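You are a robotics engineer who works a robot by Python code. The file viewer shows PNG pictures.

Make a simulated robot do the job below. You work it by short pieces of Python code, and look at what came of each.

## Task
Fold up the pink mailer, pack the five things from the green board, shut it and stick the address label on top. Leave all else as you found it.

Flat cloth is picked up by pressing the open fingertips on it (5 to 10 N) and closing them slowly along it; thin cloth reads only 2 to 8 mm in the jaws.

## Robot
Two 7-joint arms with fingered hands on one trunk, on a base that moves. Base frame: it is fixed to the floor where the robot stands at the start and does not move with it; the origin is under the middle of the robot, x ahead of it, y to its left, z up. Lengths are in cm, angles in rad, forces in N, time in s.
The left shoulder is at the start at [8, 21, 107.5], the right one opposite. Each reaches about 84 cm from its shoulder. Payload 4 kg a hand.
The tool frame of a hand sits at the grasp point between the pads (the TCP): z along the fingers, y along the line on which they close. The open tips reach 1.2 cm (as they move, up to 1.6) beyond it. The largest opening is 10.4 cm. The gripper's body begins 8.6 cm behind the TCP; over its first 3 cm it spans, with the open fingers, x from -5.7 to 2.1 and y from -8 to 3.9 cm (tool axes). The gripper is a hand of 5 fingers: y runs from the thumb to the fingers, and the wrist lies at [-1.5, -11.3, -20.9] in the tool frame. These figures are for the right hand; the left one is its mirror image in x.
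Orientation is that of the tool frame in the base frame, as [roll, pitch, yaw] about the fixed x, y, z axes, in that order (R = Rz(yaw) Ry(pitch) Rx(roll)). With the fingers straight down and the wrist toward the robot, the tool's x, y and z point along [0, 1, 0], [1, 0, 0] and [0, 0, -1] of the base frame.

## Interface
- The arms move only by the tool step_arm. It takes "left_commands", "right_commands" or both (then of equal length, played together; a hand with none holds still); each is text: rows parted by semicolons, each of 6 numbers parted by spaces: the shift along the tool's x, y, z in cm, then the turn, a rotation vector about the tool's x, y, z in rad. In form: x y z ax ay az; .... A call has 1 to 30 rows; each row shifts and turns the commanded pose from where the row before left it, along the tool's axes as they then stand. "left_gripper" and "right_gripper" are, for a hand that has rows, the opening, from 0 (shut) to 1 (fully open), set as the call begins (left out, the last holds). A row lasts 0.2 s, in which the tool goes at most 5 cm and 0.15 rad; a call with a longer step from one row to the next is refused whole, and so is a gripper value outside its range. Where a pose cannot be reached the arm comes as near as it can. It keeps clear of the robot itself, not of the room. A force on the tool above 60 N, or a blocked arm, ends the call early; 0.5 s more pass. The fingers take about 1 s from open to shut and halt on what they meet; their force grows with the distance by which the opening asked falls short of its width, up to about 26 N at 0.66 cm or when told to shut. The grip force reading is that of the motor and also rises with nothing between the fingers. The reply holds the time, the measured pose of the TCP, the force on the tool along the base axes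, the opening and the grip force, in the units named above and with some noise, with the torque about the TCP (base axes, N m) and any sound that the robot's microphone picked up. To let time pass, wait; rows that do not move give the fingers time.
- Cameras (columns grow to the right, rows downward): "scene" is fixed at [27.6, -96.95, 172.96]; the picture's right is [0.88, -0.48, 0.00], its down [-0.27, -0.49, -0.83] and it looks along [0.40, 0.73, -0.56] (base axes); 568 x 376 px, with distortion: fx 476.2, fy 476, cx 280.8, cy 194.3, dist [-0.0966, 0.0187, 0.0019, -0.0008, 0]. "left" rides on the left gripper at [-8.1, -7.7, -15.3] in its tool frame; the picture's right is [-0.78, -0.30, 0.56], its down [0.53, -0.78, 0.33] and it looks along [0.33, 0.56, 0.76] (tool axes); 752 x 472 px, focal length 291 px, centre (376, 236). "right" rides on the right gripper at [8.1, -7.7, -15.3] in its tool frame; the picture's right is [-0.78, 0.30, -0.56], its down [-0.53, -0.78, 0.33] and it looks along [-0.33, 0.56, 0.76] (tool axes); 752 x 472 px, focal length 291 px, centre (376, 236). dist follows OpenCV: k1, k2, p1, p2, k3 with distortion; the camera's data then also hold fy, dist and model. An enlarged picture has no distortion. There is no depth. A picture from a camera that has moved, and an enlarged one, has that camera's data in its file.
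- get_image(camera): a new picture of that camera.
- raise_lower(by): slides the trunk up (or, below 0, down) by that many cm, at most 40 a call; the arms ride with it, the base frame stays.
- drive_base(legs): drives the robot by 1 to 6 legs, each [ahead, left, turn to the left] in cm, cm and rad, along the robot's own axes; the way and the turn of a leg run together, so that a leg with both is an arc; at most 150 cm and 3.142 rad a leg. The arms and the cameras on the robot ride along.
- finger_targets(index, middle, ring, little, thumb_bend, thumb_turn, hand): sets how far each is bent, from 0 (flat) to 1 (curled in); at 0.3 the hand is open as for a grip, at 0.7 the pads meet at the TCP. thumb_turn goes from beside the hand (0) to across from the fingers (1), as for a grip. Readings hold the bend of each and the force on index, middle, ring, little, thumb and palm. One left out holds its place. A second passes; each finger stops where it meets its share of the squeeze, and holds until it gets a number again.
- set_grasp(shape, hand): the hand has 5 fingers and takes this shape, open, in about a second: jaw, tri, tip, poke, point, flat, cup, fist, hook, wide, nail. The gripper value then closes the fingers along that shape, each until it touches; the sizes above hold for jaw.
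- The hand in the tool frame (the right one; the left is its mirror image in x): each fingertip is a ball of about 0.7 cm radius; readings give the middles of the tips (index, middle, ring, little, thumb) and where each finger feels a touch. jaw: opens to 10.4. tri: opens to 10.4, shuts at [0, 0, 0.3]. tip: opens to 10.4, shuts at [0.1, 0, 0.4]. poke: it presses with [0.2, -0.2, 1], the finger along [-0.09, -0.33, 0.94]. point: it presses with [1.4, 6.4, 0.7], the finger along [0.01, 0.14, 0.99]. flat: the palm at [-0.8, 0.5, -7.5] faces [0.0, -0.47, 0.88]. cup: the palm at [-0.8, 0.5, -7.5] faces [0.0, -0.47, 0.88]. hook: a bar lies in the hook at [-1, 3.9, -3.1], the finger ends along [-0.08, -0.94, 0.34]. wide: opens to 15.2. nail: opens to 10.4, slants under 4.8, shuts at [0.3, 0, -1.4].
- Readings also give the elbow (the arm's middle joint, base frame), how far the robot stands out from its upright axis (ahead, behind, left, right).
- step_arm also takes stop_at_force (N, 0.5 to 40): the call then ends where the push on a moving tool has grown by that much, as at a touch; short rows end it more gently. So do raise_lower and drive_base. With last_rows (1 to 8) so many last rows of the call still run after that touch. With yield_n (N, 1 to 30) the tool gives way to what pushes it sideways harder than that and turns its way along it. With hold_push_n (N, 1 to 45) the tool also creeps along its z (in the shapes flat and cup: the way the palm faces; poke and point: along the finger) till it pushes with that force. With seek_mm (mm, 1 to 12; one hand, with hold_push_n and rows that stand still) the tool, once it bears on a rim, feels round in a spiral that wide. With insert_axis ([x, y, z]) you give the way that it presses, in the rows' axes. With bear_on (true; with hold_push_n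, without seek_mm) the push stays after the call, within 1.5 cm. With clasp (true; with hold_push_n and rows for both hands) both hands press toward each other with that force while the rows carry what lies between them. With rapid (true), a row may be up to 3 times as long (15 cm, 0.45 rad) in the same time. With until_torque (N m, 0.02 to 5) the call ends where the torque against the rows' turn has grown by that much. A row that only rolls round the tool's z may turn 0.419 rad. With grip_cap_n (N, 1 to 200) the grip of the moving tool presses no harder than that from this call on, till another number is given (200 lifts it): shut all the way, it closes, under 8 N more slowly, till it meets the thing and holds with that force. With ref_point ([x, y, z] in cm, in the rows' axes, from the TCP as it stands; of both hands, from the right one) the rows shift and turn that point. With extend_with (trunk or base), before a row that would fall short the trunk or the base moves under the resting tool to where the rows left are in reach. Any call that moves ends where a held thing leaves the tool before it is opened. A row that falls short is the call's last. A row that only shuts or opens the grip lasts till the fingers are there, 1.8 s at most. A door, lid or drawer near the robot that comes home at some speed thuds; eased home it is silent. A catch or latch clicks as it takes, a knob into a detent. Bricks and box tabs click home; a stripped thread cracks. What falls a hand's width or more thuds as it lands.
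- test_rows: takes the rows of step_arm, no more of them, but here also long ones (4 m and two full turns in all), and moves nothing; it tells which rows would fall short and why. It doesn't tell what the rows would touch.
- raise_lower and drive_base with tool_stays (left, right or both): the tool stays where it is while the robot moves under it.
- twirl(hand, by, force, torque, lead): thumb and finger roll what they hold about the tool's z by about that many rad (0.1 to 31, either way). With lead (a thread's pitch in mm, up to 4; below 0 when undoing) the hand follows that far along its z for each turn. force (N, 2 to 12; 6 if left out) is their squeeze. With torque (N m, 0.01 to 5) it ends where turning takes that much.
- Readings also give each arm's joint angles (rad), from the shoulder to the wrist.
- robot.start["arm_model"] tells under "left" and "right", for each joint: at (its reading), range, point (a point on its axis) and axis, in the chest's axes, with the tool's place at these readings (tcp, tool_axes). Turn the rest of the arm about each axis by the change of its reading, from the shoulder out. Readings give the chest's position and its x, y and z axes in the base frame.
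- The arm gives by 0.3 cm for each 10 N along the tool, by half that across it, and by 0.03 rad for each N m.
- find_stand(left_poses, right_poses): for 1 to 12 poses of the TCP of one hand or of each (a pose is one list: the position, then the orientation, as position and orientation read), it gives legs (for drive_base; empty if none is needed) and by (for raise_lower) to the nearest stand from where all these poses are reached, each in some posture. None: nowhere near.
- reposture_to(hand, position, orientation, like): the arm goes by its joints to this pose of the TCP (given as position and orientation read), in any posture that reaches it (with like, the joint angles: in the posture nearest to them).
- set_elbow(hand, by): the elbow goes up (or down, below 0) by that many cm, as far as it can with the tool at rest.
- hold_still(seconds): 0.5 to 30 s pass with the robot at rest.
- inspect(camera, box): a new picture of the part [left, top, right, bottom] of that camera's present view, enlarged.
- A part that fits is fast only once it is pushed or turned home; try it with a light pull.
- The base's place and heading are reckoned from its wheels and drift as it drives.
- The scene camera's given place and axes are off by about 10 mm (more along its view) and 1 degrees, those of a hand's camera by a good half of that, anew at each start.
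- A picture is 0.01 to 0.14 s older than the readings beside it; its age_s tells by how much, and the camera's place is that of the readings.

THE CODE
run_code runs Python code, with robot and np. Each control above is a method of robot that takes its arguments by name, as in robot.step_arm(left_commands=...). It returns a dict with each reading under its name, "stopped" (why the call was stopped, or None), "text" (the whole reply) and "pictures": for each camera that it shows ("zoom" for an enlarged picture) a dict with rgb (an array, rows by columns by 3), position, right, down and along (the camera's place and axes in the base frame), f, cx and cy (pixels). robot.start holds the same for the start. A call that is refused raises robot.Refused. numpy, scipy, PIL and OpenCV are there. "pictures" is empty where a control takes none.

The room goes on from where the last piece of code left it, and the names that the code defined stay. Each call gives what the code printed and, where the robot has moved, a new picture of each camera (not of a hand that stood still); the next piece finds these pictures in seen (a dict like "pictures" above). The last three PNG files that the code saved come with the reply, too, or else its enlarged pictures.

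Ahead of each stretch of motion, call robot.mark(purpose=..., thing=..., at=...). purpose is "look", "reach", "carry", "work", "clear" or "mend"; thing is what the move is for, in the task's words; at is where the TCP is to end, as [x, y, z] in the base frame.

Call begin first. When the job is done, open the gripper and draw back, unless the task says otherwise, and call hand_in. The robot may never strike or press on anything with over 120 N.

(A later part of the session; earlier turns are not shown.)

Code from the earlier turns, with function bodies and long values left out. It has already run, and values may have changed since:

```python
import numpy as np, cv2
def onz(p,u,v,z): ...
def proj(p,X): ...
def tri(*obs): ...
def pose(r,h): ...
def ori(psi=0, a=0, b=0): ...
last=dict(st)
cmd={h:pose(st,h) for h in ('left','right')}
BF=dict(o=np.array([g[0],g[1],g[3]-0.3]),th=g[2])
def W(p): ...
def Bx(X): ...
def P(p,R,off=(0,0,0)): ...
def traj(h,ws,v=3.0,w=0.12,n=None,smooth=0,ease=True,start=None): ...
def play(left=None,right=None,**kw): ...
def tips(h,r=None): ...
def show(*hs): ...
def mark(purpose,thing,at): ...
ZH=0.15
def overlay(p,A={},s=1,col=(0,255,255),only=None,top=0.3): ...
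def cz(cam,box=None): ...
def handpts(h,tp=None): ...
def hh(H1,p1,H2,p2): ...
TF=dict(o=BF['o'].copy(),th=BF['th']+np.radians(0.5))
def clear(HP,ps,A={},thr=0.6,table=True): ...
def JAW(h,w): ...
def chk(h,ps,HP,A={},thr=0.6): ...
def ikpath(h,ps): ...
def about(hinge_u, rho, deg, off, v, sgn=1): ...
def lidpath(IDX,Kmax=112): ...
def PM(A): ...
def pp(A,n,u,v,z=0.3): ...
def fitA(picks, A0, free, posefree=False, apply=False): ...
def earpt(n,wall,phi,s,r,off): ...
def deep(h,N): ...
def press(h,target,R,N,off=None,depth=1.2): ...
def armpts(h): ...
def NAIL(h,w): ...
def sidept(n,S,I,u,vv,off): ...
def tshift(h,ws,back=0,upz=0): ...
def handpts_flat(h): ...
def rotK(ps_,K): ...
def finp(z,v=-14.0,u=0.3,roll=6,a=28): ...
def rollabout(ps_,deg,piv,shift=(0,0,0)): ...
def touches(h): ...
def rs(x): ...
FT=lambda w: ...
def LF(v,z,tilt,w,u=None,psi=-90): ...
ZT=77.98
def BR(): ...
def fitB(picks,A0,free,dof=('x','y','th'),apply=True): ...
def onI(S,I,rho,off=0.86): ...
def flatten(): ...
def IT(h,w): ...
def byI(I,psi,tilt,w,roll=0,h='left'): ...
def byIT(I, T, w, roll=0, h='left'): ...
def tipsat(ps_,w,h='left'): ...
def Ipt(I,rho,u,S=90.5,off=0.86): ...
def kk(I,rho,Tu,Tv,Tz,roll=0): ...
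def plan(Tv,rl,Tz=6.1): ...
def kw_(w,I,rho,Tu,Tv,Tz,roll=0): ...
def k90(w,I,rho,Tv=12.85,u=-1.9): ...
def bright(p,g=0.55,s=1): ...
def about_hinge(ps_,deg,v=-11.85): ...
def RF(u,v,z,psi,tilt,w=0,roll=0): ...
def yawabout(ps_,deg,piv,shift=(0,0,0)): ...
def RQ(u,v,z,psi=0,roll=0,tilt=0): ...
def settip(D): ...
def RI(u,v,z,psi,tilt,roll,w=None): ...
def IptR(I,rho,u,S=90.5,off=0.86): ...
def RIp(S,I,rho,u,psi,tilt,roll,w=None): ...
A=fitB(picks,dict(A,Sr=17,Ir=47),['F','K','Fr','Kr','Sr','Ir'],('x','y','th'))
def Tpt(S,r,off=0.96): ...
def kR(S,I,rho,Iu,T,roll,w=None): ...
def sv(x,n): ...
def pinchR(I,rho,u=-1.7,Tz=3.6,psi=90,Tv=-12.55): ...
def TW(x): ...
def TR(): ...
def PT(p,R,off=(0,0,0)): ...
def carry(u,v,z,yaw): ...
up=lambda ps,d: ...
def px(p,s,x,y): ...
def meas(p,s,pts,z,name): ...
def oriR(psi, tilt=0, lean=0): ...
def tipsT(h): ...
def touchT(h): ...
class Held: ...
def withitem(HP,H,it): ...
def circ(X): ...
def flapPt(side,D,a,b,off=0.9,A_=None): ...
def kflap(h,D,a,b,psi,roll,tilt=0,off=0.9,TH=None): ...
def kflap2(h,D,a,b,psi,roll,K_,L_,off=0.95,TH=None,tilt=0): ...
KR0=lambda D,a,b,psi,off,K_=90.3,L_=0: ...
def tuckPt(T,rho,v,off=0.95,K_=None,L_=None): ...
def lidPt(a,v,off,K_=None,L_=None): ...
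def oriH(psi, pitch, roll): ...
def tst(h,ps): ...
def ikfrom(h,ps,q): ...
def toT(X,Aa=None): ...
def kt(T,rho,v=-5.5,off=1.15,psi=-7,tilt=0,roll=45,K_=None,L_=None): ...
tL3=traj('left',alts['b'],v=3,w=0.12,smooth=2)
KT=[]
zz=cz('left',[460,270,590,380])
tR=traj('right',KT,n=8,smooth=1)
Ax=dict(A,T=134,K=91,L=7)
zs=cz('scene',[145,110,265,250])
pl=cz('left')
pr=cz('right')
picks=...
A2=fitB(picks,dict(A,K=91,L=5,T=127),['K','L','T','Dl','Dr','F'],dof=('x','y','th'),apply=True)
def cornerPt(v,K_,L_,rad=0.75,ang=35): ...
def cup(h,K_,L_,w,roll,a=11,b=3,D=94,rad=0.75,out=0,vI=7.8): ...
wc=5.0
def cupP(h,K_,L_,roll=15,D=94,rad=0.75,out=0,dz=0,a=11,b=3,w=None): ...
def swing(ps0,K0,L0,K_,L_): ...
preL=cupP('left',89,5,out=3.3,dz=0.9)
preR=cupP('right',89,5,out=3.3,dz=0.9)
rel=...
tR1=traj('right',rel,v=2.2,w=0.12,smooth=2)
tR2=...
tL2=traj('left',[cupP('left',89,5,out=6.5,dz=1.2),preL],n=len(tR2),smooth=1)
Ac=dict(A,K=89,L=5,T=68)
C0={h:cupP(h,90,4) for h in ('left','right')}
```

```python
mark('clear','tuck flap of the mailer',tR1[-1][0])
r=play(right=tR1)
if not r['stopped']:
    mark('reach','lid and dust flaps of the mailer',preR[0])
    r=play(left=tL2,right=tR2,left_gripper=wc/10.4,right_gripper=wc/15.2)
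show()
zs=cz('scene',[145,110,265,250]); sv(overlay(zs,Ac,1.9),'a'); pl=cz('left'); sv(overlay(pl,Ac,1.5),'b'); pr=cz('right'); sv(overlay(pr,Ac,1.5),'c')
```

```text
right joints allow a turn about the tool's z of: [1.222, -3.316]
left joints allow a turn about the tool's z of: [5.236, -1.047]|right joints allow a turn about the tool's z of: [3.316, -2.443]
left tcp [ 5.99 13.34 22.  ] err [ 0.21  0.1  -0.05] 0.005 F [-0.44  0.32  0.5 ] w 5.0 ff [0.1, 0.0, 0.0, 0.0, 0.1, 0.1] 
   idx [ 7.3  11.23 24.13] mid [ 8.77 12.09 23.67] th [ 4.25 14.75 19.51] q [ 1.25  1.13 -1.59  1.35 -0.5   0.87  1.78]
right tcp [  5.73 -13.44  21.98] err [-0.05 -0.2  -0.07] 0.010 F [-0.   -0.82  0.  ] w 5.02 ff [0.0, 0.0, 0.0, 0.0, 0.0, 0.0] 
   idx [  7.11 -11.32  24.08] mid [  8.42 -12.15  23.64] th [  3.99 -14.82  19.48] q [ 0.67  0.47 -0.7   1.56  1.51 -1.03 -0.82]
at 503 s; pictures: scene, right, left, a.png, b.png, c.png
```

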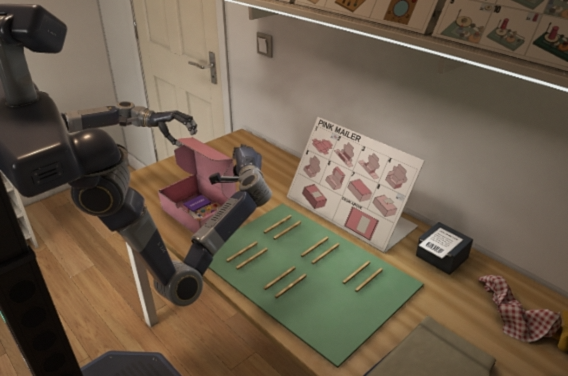

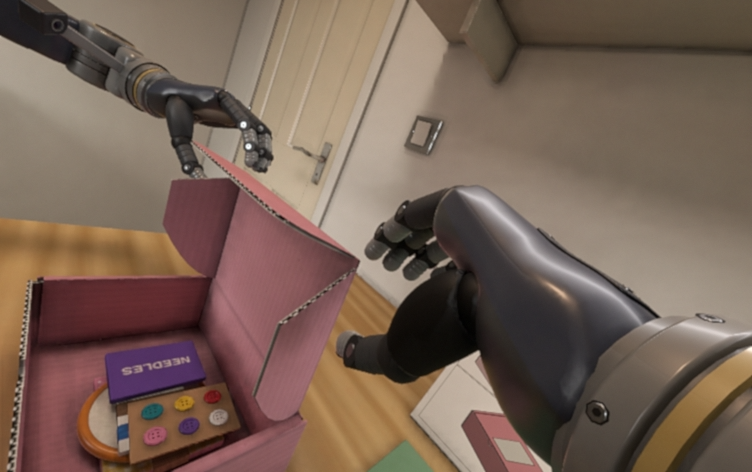

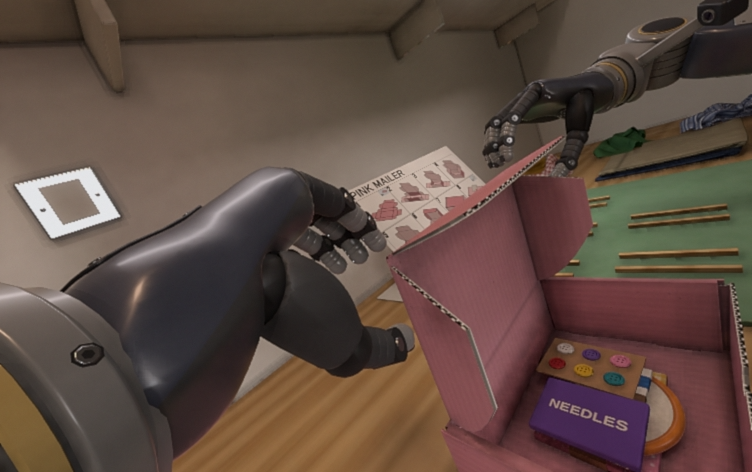

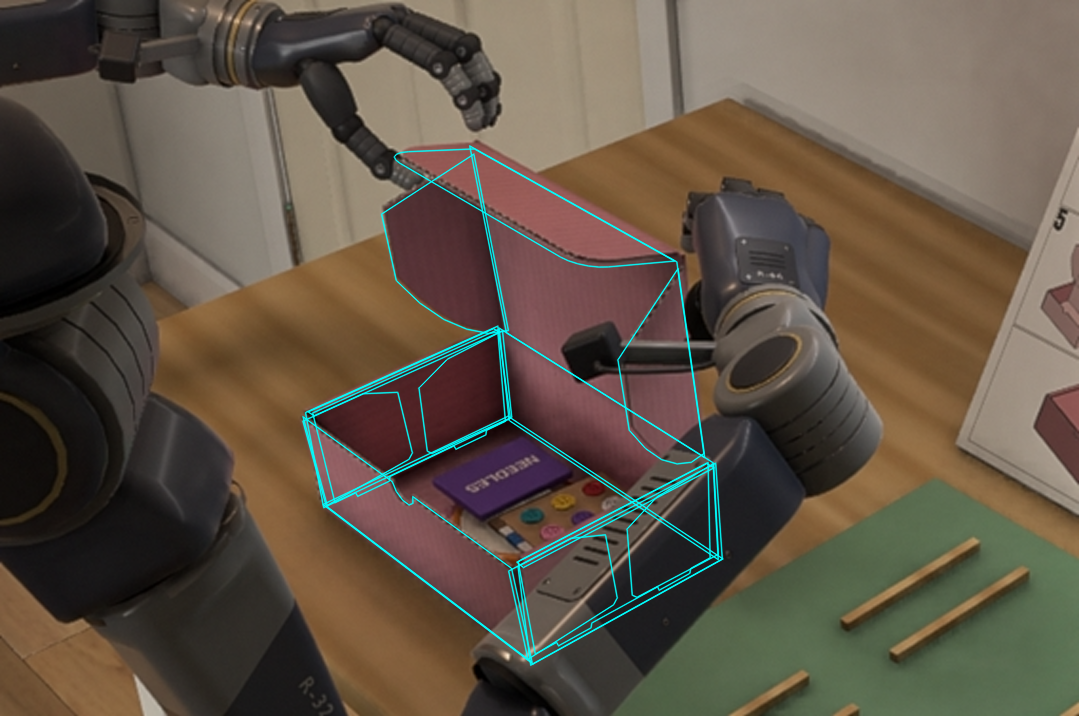

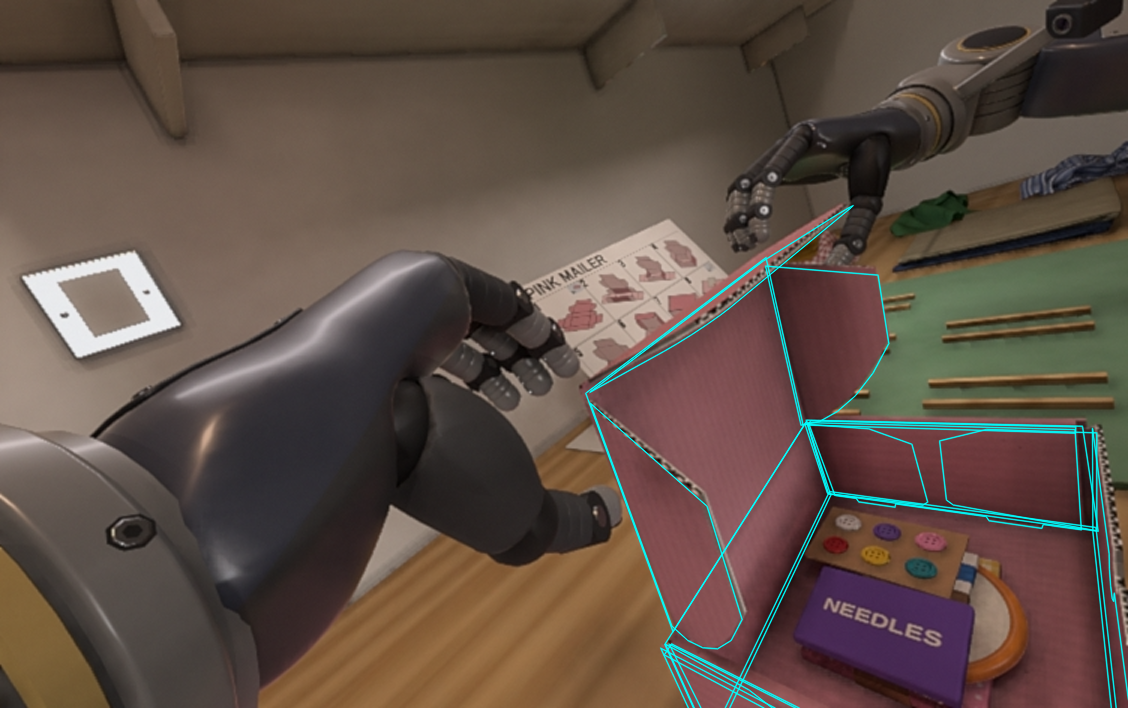

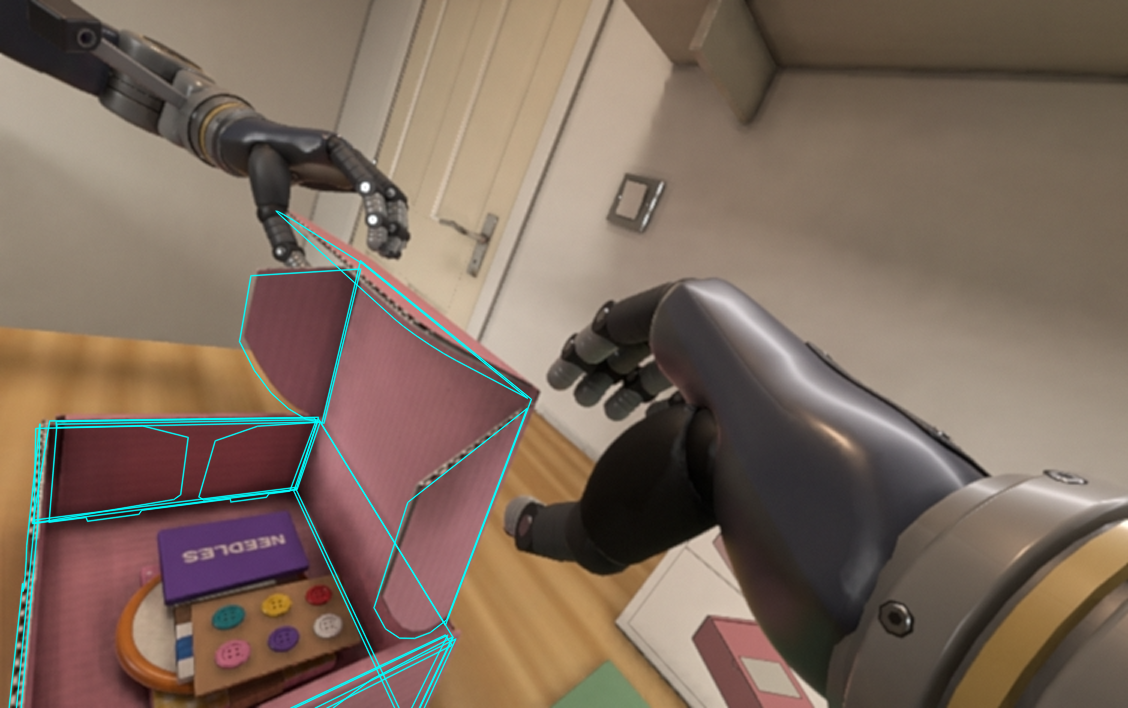

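```python
for n,a,b,m in (('left',(585,388),(359,261),pp(Ac,'L',30.16,10.6,0.11)),('right',(764,258),(535,394),pp(Ac,'L',30.16,-10.6,0.11)),('Dl',(706,497),(257,270),pp(Ac,'Dl',27.11,17.44,.11)),('Dr',(876,268),(419,485),pp(Ac,'Dr',27.11,-17.44,.11))):
    X,e=tri(px(pl,1.5,*a),px(pr,1.5,*b)); print(n,Bx(X),e,'model',m)
picks=[(pl,1.5,'L',30.16,10.6,585,388),(pl,1.5,'L',30.16,-10.6,764,258),(pl,1.5,'Dl',27.11,17.44,706,497),(pl,1.5,'Dr',27.11,-17.44,876,268),(pl,1.5,'K',15.3,11.55,668,645),(pl,1.5,'F',-15.28,-11.55,1097,424),(pl,1.5,'B',7.6,-11,830,492),
(pr,1.5,'L',30.16,10.6,359,261),(pr,1.5,'L',30.16,-10.6,535,394),(pr,1.5,'Dl',27.11,17.44,257,270),(pr,1.5,'Dr',27.11,-17.44,419,485),(pr,1.5,'K',15.3,-11.55,457,632),(pr,1.5,'F',-15.28,11.55,44,420),(pr,1.5,'B',7.6,11,298,488),(pr,1.5,'T',37.1,9.3,287,212),(pl,1.5,'T',37.1,-9.3,843,207),
(zs,1.9,'B',7.72,-11.9,723,559),(zs,1.9,'L',30.16,10.6,476,141),(zs,1.9,'L',30.16,-10.6,684,256),(zs,1.9,'F',-15.28,11.55,303,413),(zs,1.9,'B',-7.72,11.9,328,505)]
A2=fitB(picks,Ac,['K','L','T','Dl','Dr','F'],dof=('x','y','th','z'),apply=True); A.update(A2); show()
```

```text
left [ 6.55 10.6  22.68] [0.14, 0.14] model [ 6.79 10.6  22.63]
right [  6.75 -10.64  22.71] [0.14, 0.14] model [  6.79 -10.6   22.63]
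Dl [ 0.65 12.53 19.52] [0.18, 0.18] model [ 0.58 12.84 19.13]
Dr [  0.56 -12.38  19.72] [0.16, 0.16] model [  0.5  -12.57  19.13]
{'K': 91.2, 'L': 0.9, 'T': 71.3, 'Dl': 74.0, 'Dr': 75.9, 'F': 86.3} {'x': 0.04, 'y': -0.05, 'th': -0.19, 'z': 0.18} res [0.26 0.36 0.24 0.12 0.28 0.25 0.47 0.65 0.13 0.17 0.34 0.37 0.22 0.46 0.37 0.37 0.1  0.01 0.21 0.07 0.39]
left tcp [ 5.9  13.41 21.82] err [ 0.21  0.11 -0.05] 0.005 F [-0.44  0.31  0.5 ] w 5.0 ff [0.1, 0.0, 0.0, 0.0, 0.1, 0.1] 
   idx [ 7.22 11.31 23.95] mid [ 8.69 12.17 23.49] th [ 4.17 14.82 19.34] q [ 1.25  1.13 -1.59  1.35 -0.5   0.87  1.78]
right tcp [  5.73 -13.37  21.8 ] err [-0.05 -0.2  -0.07] 0.010 F [ 0.   -0.82  0.  ] w 5.02 ff [0.0, 0.0, 0.0, 0.0, 0.0, 0.0] 
   idx [  7.1  -11.24  23.9 ] mid [  8.42 -12.07  23.46] th [  4.   -14.76  19.3 ] q [ 0.67  0.47 -0.7   1.56  1.51 -1.03 -0.82]
at 503 s; pictures: none, as the robot has not moved
```

```python
BF['o'][2]=ZT+0.08; A.update(K=91.2,L=1.5)
TT={}
for h in ('left','right'):
    c1=cupP(h,91.2,1.0,out=0.5,dz=0.45,D=95); c0=cupP(h,91.2,1.5,rad=0.6,D=95); C0[h]=c0
    TT[h]=traj(h,[c1,c0],n=4,ease=False,smooth=1)+traj(h,[swing(c0,91.2,1.5,K_,L_) for K_,L_ in ((92.5,5),(92.5,13),(92.5,21),(92.5,28))],n=8,smooth=1,start=c0)
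mark('work','lid of the mailer',TT['right'][-1][0])
r=play(left=TT['left'],right=TT['right'],stop_at_force=14); show(); print(touches('left'),touches('right'))
Ac=dict(A,K=92.5,L=28,Dl=94,Dr=94)
zs=cz('scene',[145,110,265,250]); sv(overlay(zs,Ac,1.9),'a'); pl=cz('left'); sv(overlay(pl,Ac,1.5),'b'); pr=cz('right'); sv(overlay(pr,Ac,1.5),'c')
```

```text
left joints allow a turn about the tool's z of: [4.014, -3.665]|right joints allow a turn about the tool's z of: [1.047, -5.061]
left tcp [-0.35  9.98 18.59] err [ 0.12  0.03 -0.12] 0.007 F [-0.44  0.73  0.7 ] w 4.98 ff [1.0, 0.0, 0.0, 0.0, 1.0, 0.0] 
   idx [-0.09  7.87 20.98] mid [ 1.39  8.74 21.33] th [-0.71 11.48 15.69] q [ 1.57  0.73 -1.69  1.53 -0.62  0.95  1.21]
right tcp [ -0.3  -10.23  18.52] err [ 0.16 -0.28 -0.19] 0.010 F [-0.39 -0.32  2.9 ] w 5.04 ff [2.5, 0.1, 0.0, 0.0, 1.0, 0.0] 
   idx [-0.05 -8.02 20.99] mid [ 1.35 -8.94 21.21] th [ -0.73 -11.64  15.52] q [ 0.72  0.04 -0.67  1.68  1.65 -1.04 -1.64]
[array([-0.34,  7.78, 20.43]), None, None, None, array([-0.69, 10.74, 15.76])] [array([-0.25, -8.02, 20.57]), None, None, None, array([ -0.7 , -10.89,  15.46])]
at 507 s; pictures: scene, right, left, a.png, b.png, c.png
```

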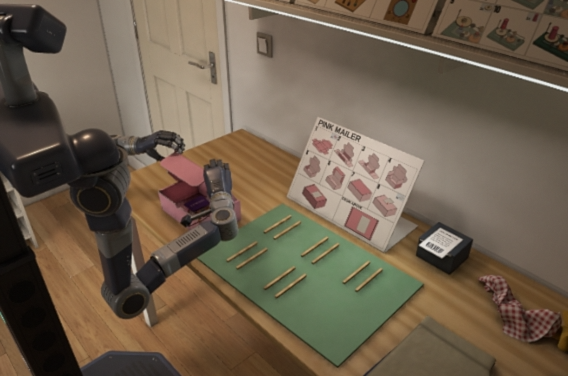

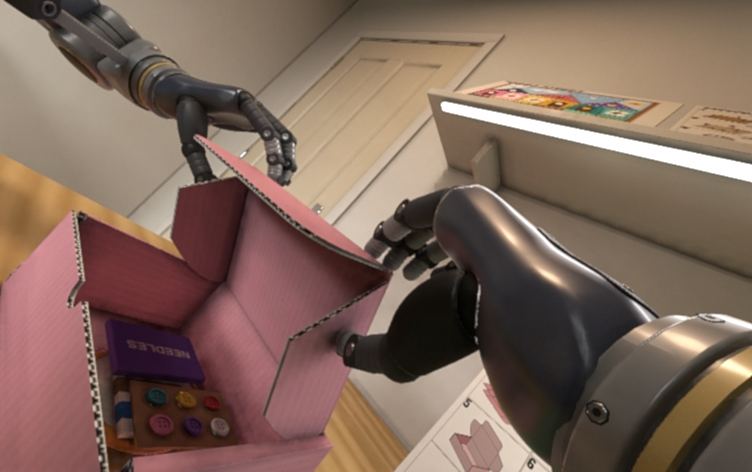

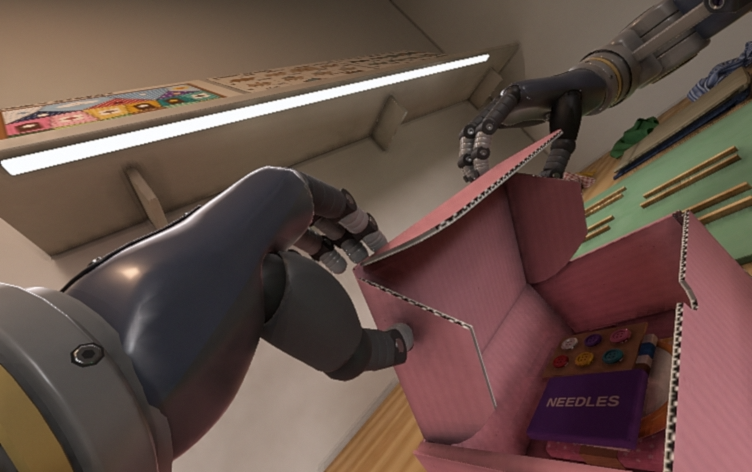

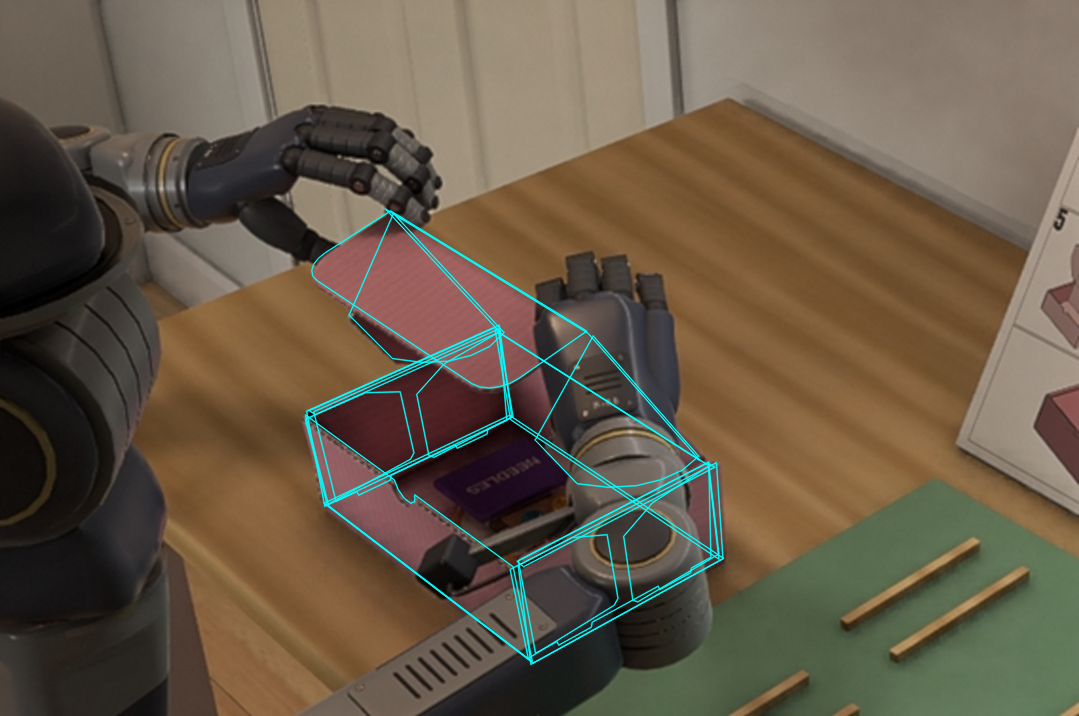

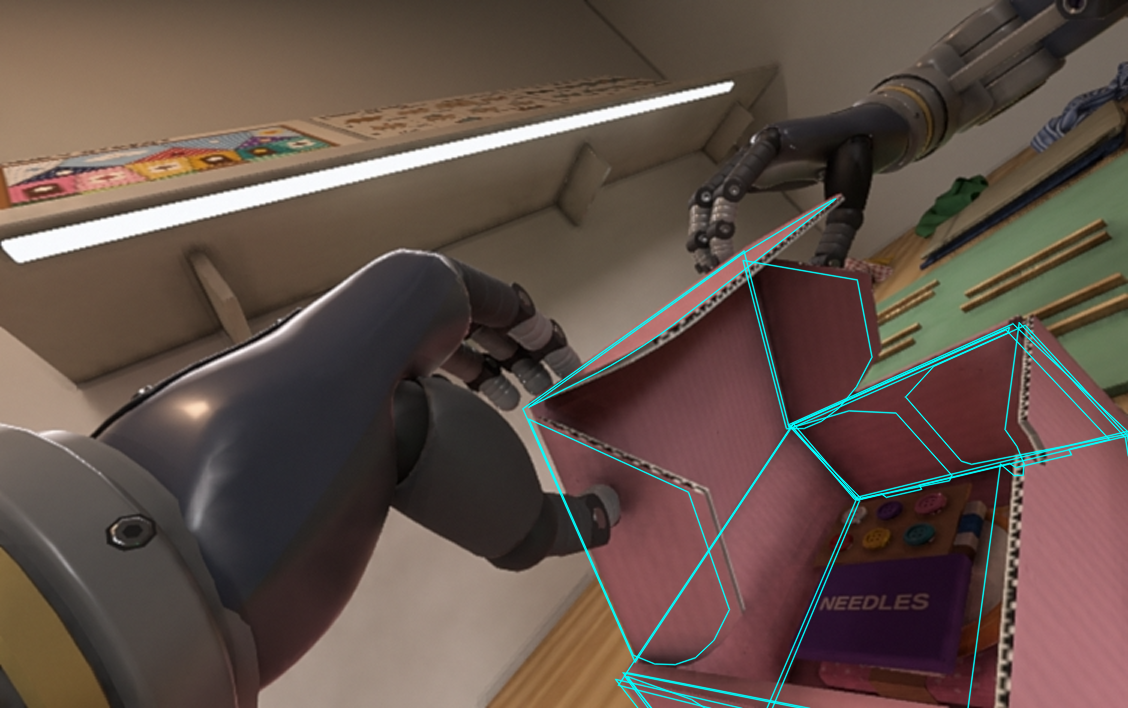

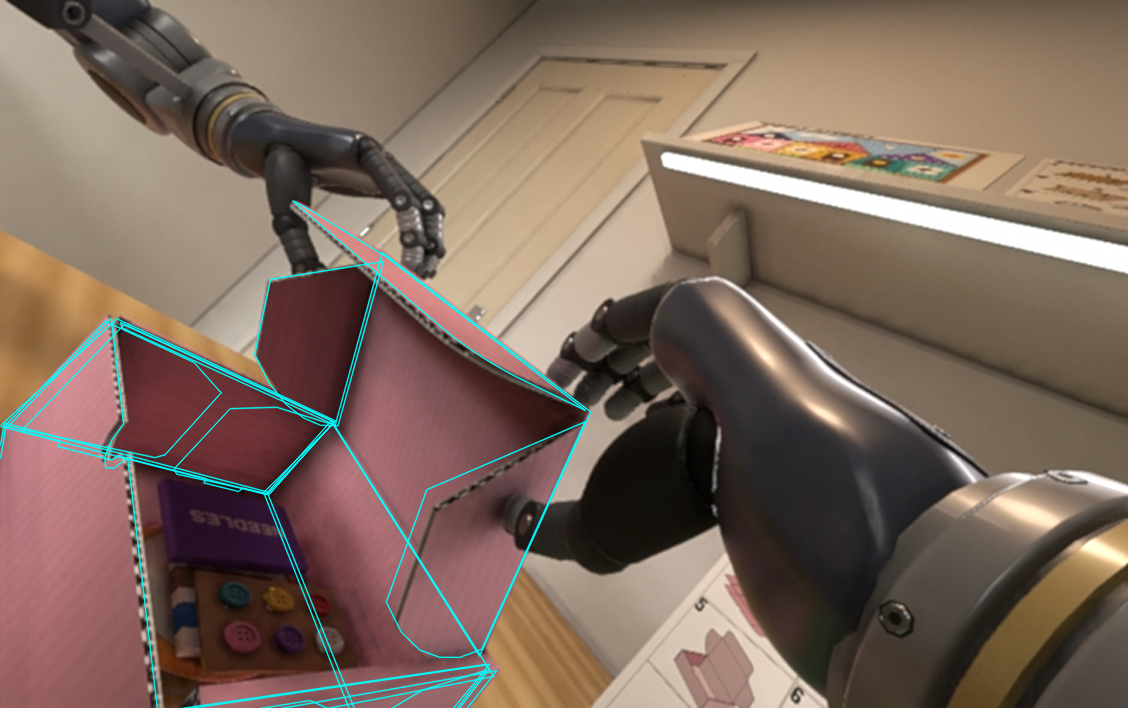

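```python
for h in ('left','right'):
    TT[h]=traj(h,[swing(C0[h],91.2,1.5,92.5,L_) for L_ in (35,41,47)],n=6,smooth=1)
Ac=dict(A,K=92.5,L=47,Dl=90,Dr=90,T=72)
def pinchT(L_,T_,rho,s,K_=91,lift=0,off=0.9,dv=3.0,vI=1.0,roll=0,w=None):
    Aa=dict(A,K=K_,L=L_,T=T_)
    I=pp(Aa,'L',30.16-s,vI,ZH-0.85-lift); T=pp(Aa,'T',30.16+rho,vI-dv,ZH-off-lift)
    from scipy.optimize import brentq
    w=w or brentq(lambda w:np.linalg.norm(IT('right',w)[0]-IT('right',w)[1])-np.linalg.norm(I-T),0,14)
    ps_,x=byIT(I,T,w,roll,'right'); return ps_,w,x,Aa
KP=[]
for a_ in ((50,72,5.3,3.0),(54,92,5.2,2.7),(57,110,4.8,2.4),(62,110,4.4,2.4),(67,107,3.6,2.4)):
    ps_,w,x,Aa=pinchT(*a_); KP.append((ps_,w)); print(a_,round(w,1),np.round(x),np.round(tipsat(ps_,w,'right'),1).tolist(),clear(handpts('right',JAW('right',w)),ps_,dict(Aa,Dl=90,Dr=90),0.6),'edge',np.round(pp(Aa,'T',37.26,0,0.11),1))
r=play(left=TT['left'],right=TT['right'],stop_at_force=14); show(); print(touches('left'),touches('right'))
zs=cz('scene',[145,130,265,250]); sv(overlay(zs,Ac,1.9),'a'); pl=cz('left'); sv(overlay(pl,Ac,1.5),'b'); pr=cz('right'); sv(overlay(pr,Ac,1.5),'c')
```

```text
(50, 72, 5.3, 3.0) 6.9 [17.  7.] [[-1.2, 1.0, 15.9], [-0.7, -0.6, 15.9], [-0.1, -2.2, 16.3], [0.2, -3.7, 17.7], [-9.0, -2.0, 15.0]] {'L-midtip': 0.3, 'L-idxtip': -0.0, 'T-thtip': -0.1} edge [-10.    0.   13.3]
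(54, 92, 5.2, 2.7) 6.1 [21. 24.] [[-2.0, 1.0, 15.5], [-1.3, -0.6, 15.4], [-0.8, -2.2, 15.9], [-0.7, -3.8, 17.2], [-8.2, -2.0, 12.5]] {'L-midtip': 0.3, 'L-idxtip': -0.0, 'T-thtip': -0.1} edge [-8.6  0.  10.4]
(57, 110, 4.8, 2.4) 5.1 [28. 38.] [[-2.6, 1.0, 15.1], [-1.8, -0.5, 15.1], [-1.2, -2.0, 15.5], [-1.1, -3.8, 16.7], [-7.0, -2.0, 11.2]] {'L-midtip': 0.4, 'L-idxtip': -0.0, 'T-thtip': -0.1} edge [-6.6  0.   8.7]
(62, 110, 4.4, 2.4) 4.8 [30. 39.] [[-3.2, 1.0, 14.2], [-2.3, -0.5, 14.2], [-1.7, -2.0, 14.6], [-1.6, -3.7, 15.7], [-7.2, -2.0, 10.3]] {'L-midtip': 0.3, 'L-idxtip': -0.0, 'T-thtip': -0.1} edge [-6.6  0.   7.5]
(67, 107, 3.6, 2.4) 4.4 [31. 36.] [[-3.7, 1.0, 13.3], [-2.8, -0.4, 13.2], [-2.1, -1.9, 13.6], [-1.9, -3.6, 14.8], [-7.5, -2.0, 9.9]] {'L-midtip': 0.3, 'L-idxtip': -0.0, 'T-thtip': -0.1} edge [-6.9  0.   6.3]
left joints allow a turn about the tool's z of: [3.316, -2.443]|right joints allow a turn about the tool's z of: [0.698, -4.712]
left tcp [-3.31  9.91 15.4 ] err [ 0.29 -0.04 -0.18] 0.007 F [-0.39  2.16 -0.4 ] w 5.11 ff [0.2, 0.1, 0.0, 0.0, 1.3, 0.0] 
   idx [-3.84  7.8  17.77] mid [-2.56  8.65 18.55] th [-2.8  11.47 12.45] q [ 1.72  0.52 -1.72  1.39 -0.65  1.26  0.78]
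right tcp [ -3.58 -10.08  15.44] err [ 0.02 -0.13 -0.14] 0.011 F [-0.34 -0.53  1.8 ] w 5.05 ff [1.4, 0.0, 0.0, 0.1, 0.7, 0.0] 
   idx [-4.15 -7.86 17.9 ] mid [-2.89 -8.77 18.52] th [ -3.13 -11.59  12.57] q [ 0.76 -0.11 -0.61  1.54  1.85 -1.26 -2.24]
[None, None, None, None, array([-2.72, 10.71, 12.49])] [array([-4.38, -7.84, 17.37]), None, None, None, array([ -3.14, -10.85,  12.39])]
at 510 s; pictures: scene, right, left, a.png, b.png, c.png
```

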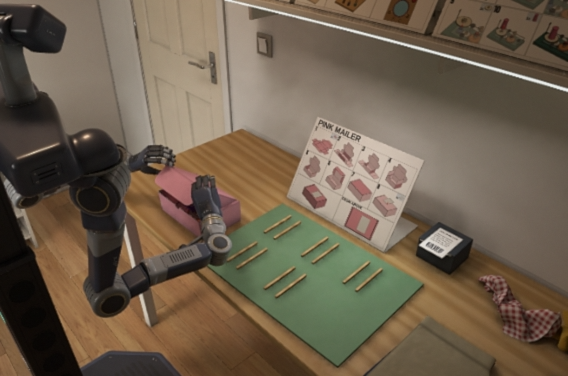

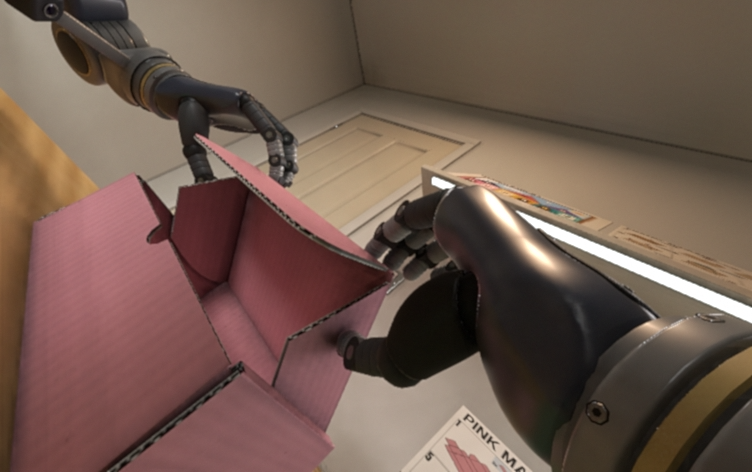

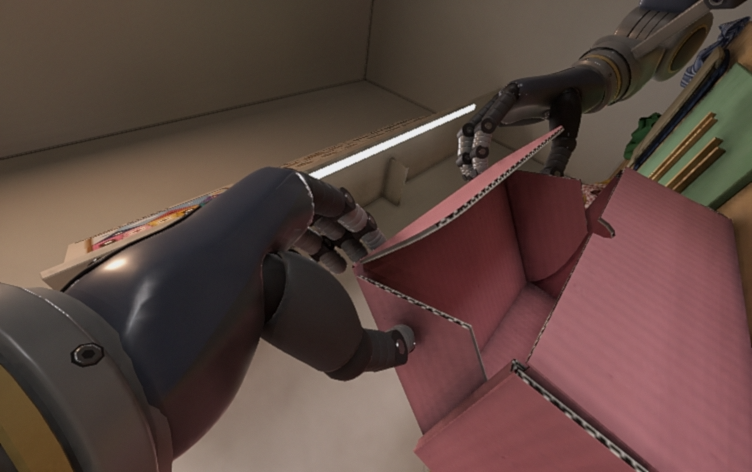

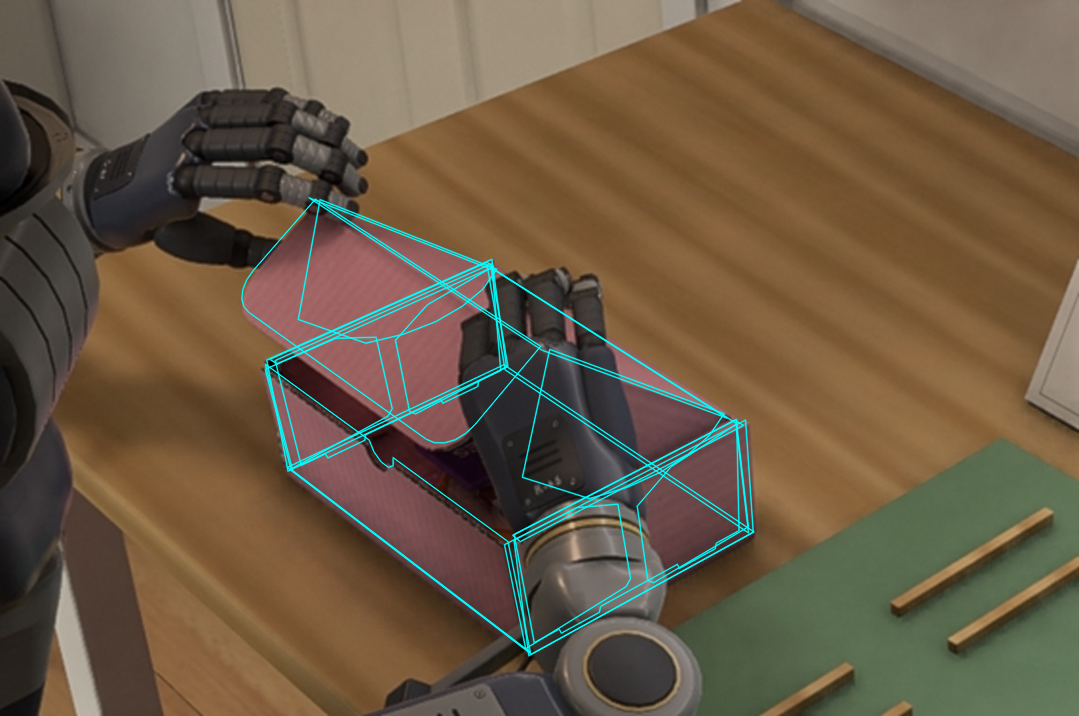

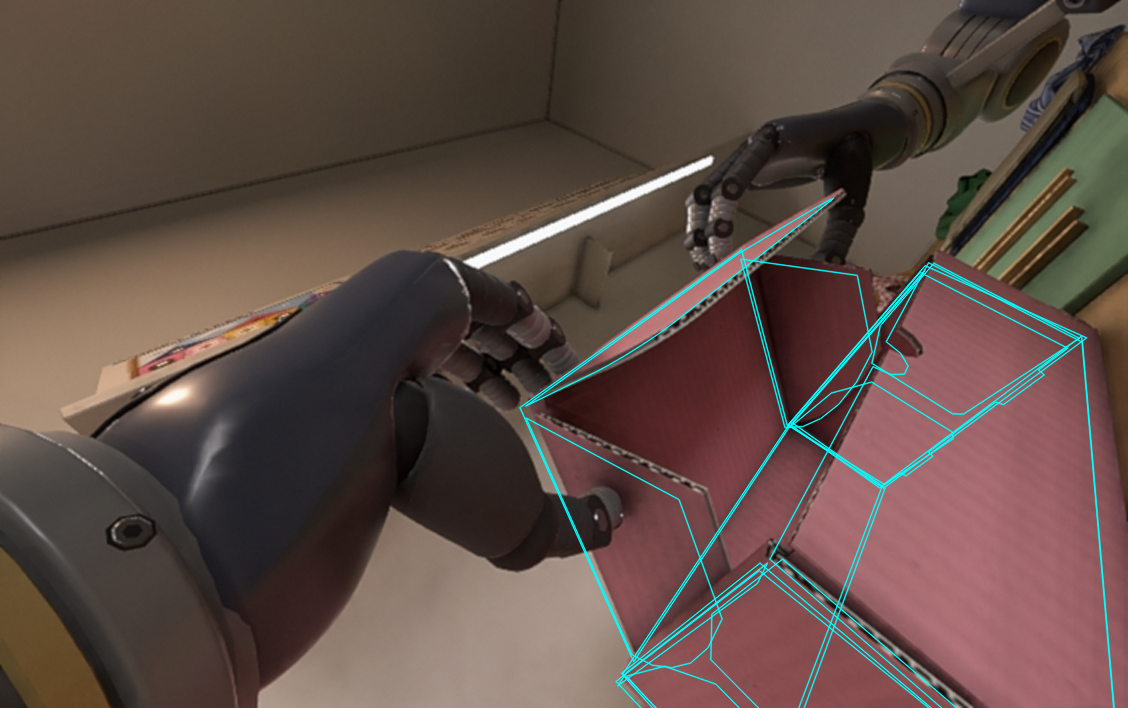

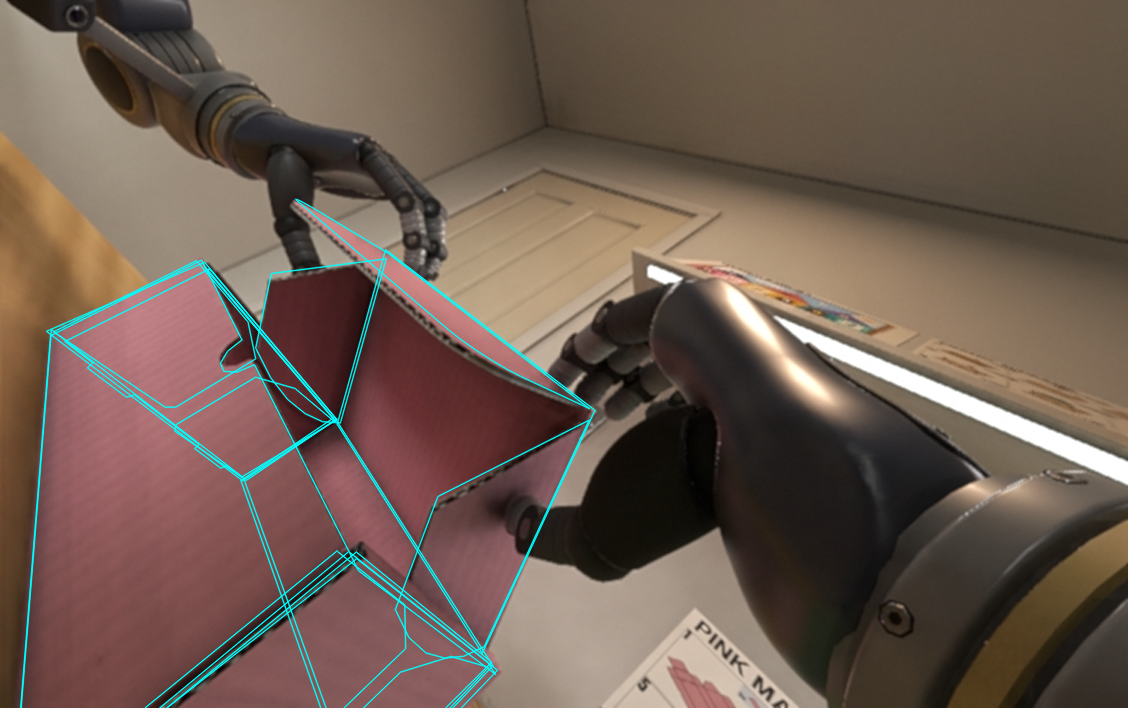

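```python
import inspect as _ins
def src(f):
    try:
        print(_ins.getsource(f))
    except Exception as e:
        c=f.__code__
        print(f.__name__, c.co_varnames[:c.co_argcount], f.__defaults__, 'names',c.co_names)
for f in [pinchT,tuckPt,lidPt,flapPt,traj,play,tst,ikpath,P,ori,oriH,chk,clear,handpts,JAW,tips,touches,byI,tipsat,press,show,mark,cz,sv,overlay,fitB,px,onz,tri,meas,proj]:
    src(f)
print(A, BF, TF)
print(KP)
p=robot.get_image(camera='scene')
```

```text
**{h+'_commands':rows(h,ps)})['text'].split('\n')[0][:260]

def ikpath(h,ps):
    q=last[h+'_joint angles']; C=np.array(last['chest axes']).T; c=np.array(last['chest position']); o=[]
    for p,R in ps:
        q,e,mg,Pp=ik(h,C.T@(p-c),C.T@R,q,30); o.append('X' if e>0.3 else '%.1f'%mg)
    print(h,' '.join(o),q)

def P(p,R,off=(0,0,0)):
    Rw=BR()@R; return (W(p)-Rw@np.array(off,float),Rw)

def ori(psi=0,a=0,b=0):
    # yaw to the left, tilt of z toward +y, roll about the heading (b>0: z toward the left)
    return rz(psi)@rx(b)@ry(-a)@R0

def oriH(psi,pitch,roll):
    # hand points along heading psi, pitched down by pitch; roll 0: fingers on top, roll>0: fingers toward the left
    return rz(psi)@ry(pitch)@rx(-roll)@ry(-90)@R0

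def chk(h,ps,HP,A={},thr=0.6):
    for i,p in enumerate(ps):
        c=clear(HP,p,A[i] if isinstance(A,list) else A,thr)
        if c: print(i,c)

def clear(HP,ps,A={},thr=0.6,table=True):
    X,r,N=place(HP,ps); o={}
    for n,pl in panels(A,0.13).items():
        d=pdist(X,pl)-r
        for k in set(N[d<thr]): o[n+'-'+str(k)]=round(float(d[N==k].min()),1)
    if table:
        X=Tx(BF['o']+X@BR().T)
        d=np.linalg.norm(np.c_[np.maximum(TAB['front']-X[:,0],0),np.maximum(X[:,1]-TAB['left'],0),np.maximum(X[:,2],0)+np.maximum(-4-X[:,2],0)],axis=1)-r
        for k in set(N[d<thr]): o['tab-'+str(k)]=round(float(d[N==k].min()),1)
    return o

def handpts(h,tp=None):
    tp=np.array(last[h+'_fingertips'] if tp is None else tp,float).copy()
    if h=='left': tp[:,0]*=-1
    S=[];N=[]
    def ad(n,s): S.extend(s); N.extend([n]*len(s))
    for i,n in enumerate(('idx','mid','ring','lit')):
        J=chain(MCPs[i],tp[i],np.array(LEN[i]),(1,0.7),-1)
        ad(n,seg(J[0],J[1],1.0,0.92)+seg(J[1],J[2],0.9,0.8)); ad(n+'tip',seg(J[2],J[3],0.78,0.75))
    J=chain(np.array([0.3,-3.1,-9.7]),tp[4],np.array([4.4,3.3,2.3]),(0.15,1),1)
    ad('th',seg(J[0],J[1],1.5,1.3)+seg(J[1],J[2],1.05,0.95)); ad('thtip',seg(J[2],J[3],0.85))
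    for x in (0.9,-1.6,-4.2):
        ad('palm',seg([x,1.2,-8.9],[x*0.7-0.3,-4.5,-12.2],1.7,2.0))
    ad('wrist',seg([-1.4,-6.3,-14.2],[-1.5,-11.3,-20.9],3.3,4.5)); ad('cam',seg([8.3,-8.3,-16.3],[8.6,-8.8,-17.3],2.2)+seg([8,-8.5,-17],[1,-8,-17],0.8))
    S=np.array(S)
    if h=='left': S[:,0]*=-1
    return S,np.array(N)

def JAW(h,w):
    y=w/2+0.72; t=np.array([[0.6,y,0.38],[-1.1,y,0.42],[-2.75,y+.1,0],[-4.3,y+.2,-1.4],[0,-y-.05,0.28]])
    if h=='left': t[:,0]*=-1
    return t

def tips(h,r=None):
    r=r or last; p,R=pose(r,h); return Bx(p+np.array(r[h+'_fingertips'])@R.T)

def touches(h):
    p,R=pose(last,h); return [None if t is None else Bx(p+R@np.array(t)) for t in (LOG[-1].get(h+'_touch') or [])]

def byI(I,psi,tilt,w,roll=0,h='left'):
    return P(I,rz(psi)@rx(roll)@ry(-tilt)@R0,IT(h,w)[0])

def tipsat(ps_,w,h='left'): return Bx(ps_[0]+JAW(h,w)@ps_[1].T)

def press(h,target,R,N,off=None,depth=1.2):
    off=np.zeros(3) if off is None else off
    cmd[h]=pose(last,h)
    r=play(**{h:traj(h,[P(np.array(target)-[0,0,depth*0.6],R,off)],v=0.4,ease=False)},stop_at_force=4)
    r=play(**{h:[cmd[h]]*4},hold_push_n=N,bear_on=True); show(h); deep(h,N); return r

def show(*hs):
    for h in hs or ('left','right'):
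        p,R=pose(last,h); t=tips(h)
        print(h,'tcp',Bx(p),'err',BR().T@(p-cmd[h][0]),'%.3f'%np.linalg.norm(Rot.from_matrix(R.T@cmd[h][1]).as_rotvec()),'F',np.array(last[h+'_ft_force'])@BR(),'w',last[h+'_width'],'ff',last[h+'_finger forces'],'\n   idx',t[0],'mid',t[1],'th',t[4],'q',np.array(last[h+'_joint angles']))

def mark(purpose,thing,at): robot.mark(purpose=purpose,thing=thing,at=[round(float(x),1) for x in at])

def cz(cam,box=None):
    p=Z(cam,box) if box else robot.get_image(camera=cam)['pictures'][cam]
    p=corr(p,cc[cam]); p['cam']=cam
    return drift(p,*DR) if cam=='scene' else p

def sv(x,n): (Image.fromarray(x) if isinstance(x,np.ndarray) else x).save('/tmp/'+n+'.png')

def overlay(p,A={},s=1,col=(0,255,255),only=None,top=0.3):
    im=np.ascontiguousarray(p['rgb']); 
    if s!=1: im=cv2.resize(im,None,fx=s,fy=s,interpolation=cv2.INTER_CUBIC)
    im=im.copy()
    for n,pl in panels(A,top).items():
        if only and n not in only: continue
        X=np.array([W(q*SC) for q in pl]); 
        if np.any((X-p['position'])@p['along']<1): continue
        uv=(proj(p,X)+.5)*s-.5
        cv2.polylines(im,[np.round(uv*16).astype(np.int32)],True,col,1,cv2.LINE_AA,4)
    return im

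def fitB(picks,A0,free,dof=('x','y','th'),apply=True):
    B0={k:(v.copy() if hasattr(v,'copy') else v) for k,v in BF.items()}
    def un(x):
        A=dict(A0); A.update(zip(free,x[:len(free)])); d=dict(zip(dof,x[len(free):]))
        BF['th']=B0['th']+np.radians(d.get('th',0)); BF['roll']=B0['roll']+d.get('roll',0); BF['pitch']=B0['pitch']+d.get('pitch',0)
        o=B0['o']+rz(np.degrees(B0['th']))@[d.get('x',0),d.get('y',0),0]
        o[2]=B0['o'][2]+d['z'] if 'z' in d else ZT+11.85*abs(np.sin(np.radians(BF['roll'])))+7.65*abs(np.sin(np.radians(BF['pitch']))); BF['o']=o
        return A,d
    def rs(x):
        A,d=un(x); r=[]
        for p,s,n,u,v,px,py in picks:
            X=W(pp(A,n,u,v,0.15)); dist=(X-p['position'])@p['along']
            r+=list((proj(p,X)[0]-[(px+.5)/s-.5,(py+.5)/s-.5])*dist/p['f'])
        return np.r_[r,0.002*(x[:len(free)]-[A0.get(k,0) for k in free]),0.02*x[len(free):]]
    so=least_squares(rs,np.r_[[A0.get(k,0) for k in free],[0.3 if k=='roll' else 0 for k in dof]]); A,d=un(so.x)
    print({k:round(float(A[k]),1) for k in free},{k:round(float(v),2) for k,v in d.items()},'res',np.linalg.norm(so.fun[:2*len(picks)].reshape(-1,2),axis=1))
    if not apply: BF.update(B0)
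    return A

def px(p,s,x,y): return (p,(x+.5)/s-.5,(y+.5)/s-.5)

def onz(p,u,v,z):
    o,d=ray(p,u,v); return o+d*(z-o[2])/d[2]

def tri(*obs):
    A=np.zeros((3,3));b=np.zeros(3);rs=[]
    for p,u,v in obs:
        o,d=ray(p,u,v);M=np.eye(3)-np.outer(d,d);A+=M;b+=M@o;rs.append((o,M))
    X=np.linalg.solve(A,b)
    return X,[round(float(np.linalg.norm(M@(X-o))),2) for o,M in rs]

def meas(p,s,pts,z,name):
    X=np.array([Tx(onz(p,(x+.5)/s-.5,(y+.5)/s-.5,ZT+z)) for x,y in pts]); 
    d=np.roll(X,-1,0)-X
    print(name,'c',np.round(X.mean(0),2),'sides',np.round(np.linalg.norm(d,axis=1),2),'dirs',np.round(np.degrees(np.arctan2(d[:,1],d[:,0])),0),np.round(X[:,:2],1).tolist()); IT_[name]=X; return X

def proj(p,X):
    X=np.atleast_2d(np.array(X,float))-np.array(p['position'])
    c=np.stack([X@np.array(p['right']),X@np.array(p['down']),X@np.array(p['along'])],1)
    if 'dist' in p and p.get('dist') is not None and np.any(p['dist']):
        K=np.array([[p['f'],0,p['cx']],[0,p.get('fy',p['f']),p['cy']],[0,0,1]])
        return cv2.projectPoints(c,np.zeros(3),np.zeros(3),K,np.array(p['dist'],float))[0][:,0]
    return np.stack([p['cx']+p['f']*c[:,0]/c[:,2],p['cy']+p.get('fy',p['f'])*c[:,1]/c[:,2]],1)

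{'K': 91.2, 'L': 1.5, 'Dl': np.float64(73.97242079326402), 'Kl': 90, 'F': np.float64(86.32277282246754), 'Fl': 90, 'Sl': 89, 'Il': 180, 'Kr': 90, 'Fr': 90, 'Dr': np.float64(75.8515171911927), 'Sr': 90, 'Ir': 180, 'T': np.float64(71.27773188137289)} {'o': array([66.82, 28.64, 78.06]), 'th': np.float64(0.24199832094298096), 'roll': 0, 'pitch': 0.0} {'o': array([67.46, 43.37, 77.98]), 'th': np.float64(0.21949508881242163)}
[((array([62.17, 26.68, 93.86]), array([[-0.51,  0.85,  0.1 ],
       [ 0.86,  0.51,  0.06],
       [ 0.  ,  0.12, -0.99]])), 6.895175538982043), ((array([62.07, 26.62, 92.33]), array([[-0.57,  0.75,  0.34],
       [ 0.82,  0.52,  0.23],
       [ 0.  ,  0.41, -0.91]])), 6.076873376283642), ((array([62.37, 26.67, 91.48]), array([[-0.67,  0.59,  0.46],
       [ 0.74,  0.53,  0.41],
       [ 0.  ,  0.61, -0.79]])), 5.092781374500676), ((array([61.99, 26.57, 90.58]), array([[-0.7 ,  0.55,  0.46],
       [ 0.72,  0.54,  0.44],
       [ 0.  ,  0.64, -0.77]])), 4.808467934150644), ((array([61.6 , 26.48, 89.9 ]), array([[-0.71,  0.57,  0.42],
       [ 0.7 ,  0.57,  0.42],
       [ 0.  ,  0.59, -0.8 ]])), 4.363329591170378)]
at 510 s; pictures: none, as the robot has not moved
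```

```python
A['K']=92.5; A['L']=47
pl=cz('left'); pr=cz('right'); 
uv=proj(cz('scene'),[W([0,0,8])])[0]; print(uv)
ps=cz('scene',[int(uv[0]-60),int(uv[1]-50),int(uv[0]+60),int(uv[1]+35)])
sv(overlay(ps,A,1.3),'s'); sv(overlay(pl,A,1.5),'l'); sv(overlay(pr,A,1.5),'r')
show()
```

```text
[198.12 194.7 ]
left tcp [-3.31  9.91 15.4 ] err [ 0.29 -0.04 -0.18] 0.007 F [-0.39  2.16 -0.4 ] w 5.11 ff [0.2, 0.1, 0.0, 0.0, 1.3, 0.0] 
   idx [-3.84  7.8  17.77] mid [-2.56  8.65 18.55] th [-2.8  11.47 12.45] q [ 1.72  0.52 -1.72  1.39 -0.65  1.26  0.78]
right tcp [ -3.58 -10.08  15.44] err [ 0.02 -0.13 -0.14] 0.011 F [-0.34 -0.53  1.8 ] w 5.05 ff [1.4, 0.0, 0.0, 0.1, 0.7, 0.0] 
   idx [-4.15 -7.86 17.9 ] mid [-2.89 -8.77 18.52] th [ -3.13 -11.59  12.57] q [ 0.76 -0.11 -0.61  1.54  1.85 -1.26 -2.24]
at 510 s; pictures: s.png, l.png, r.png
```

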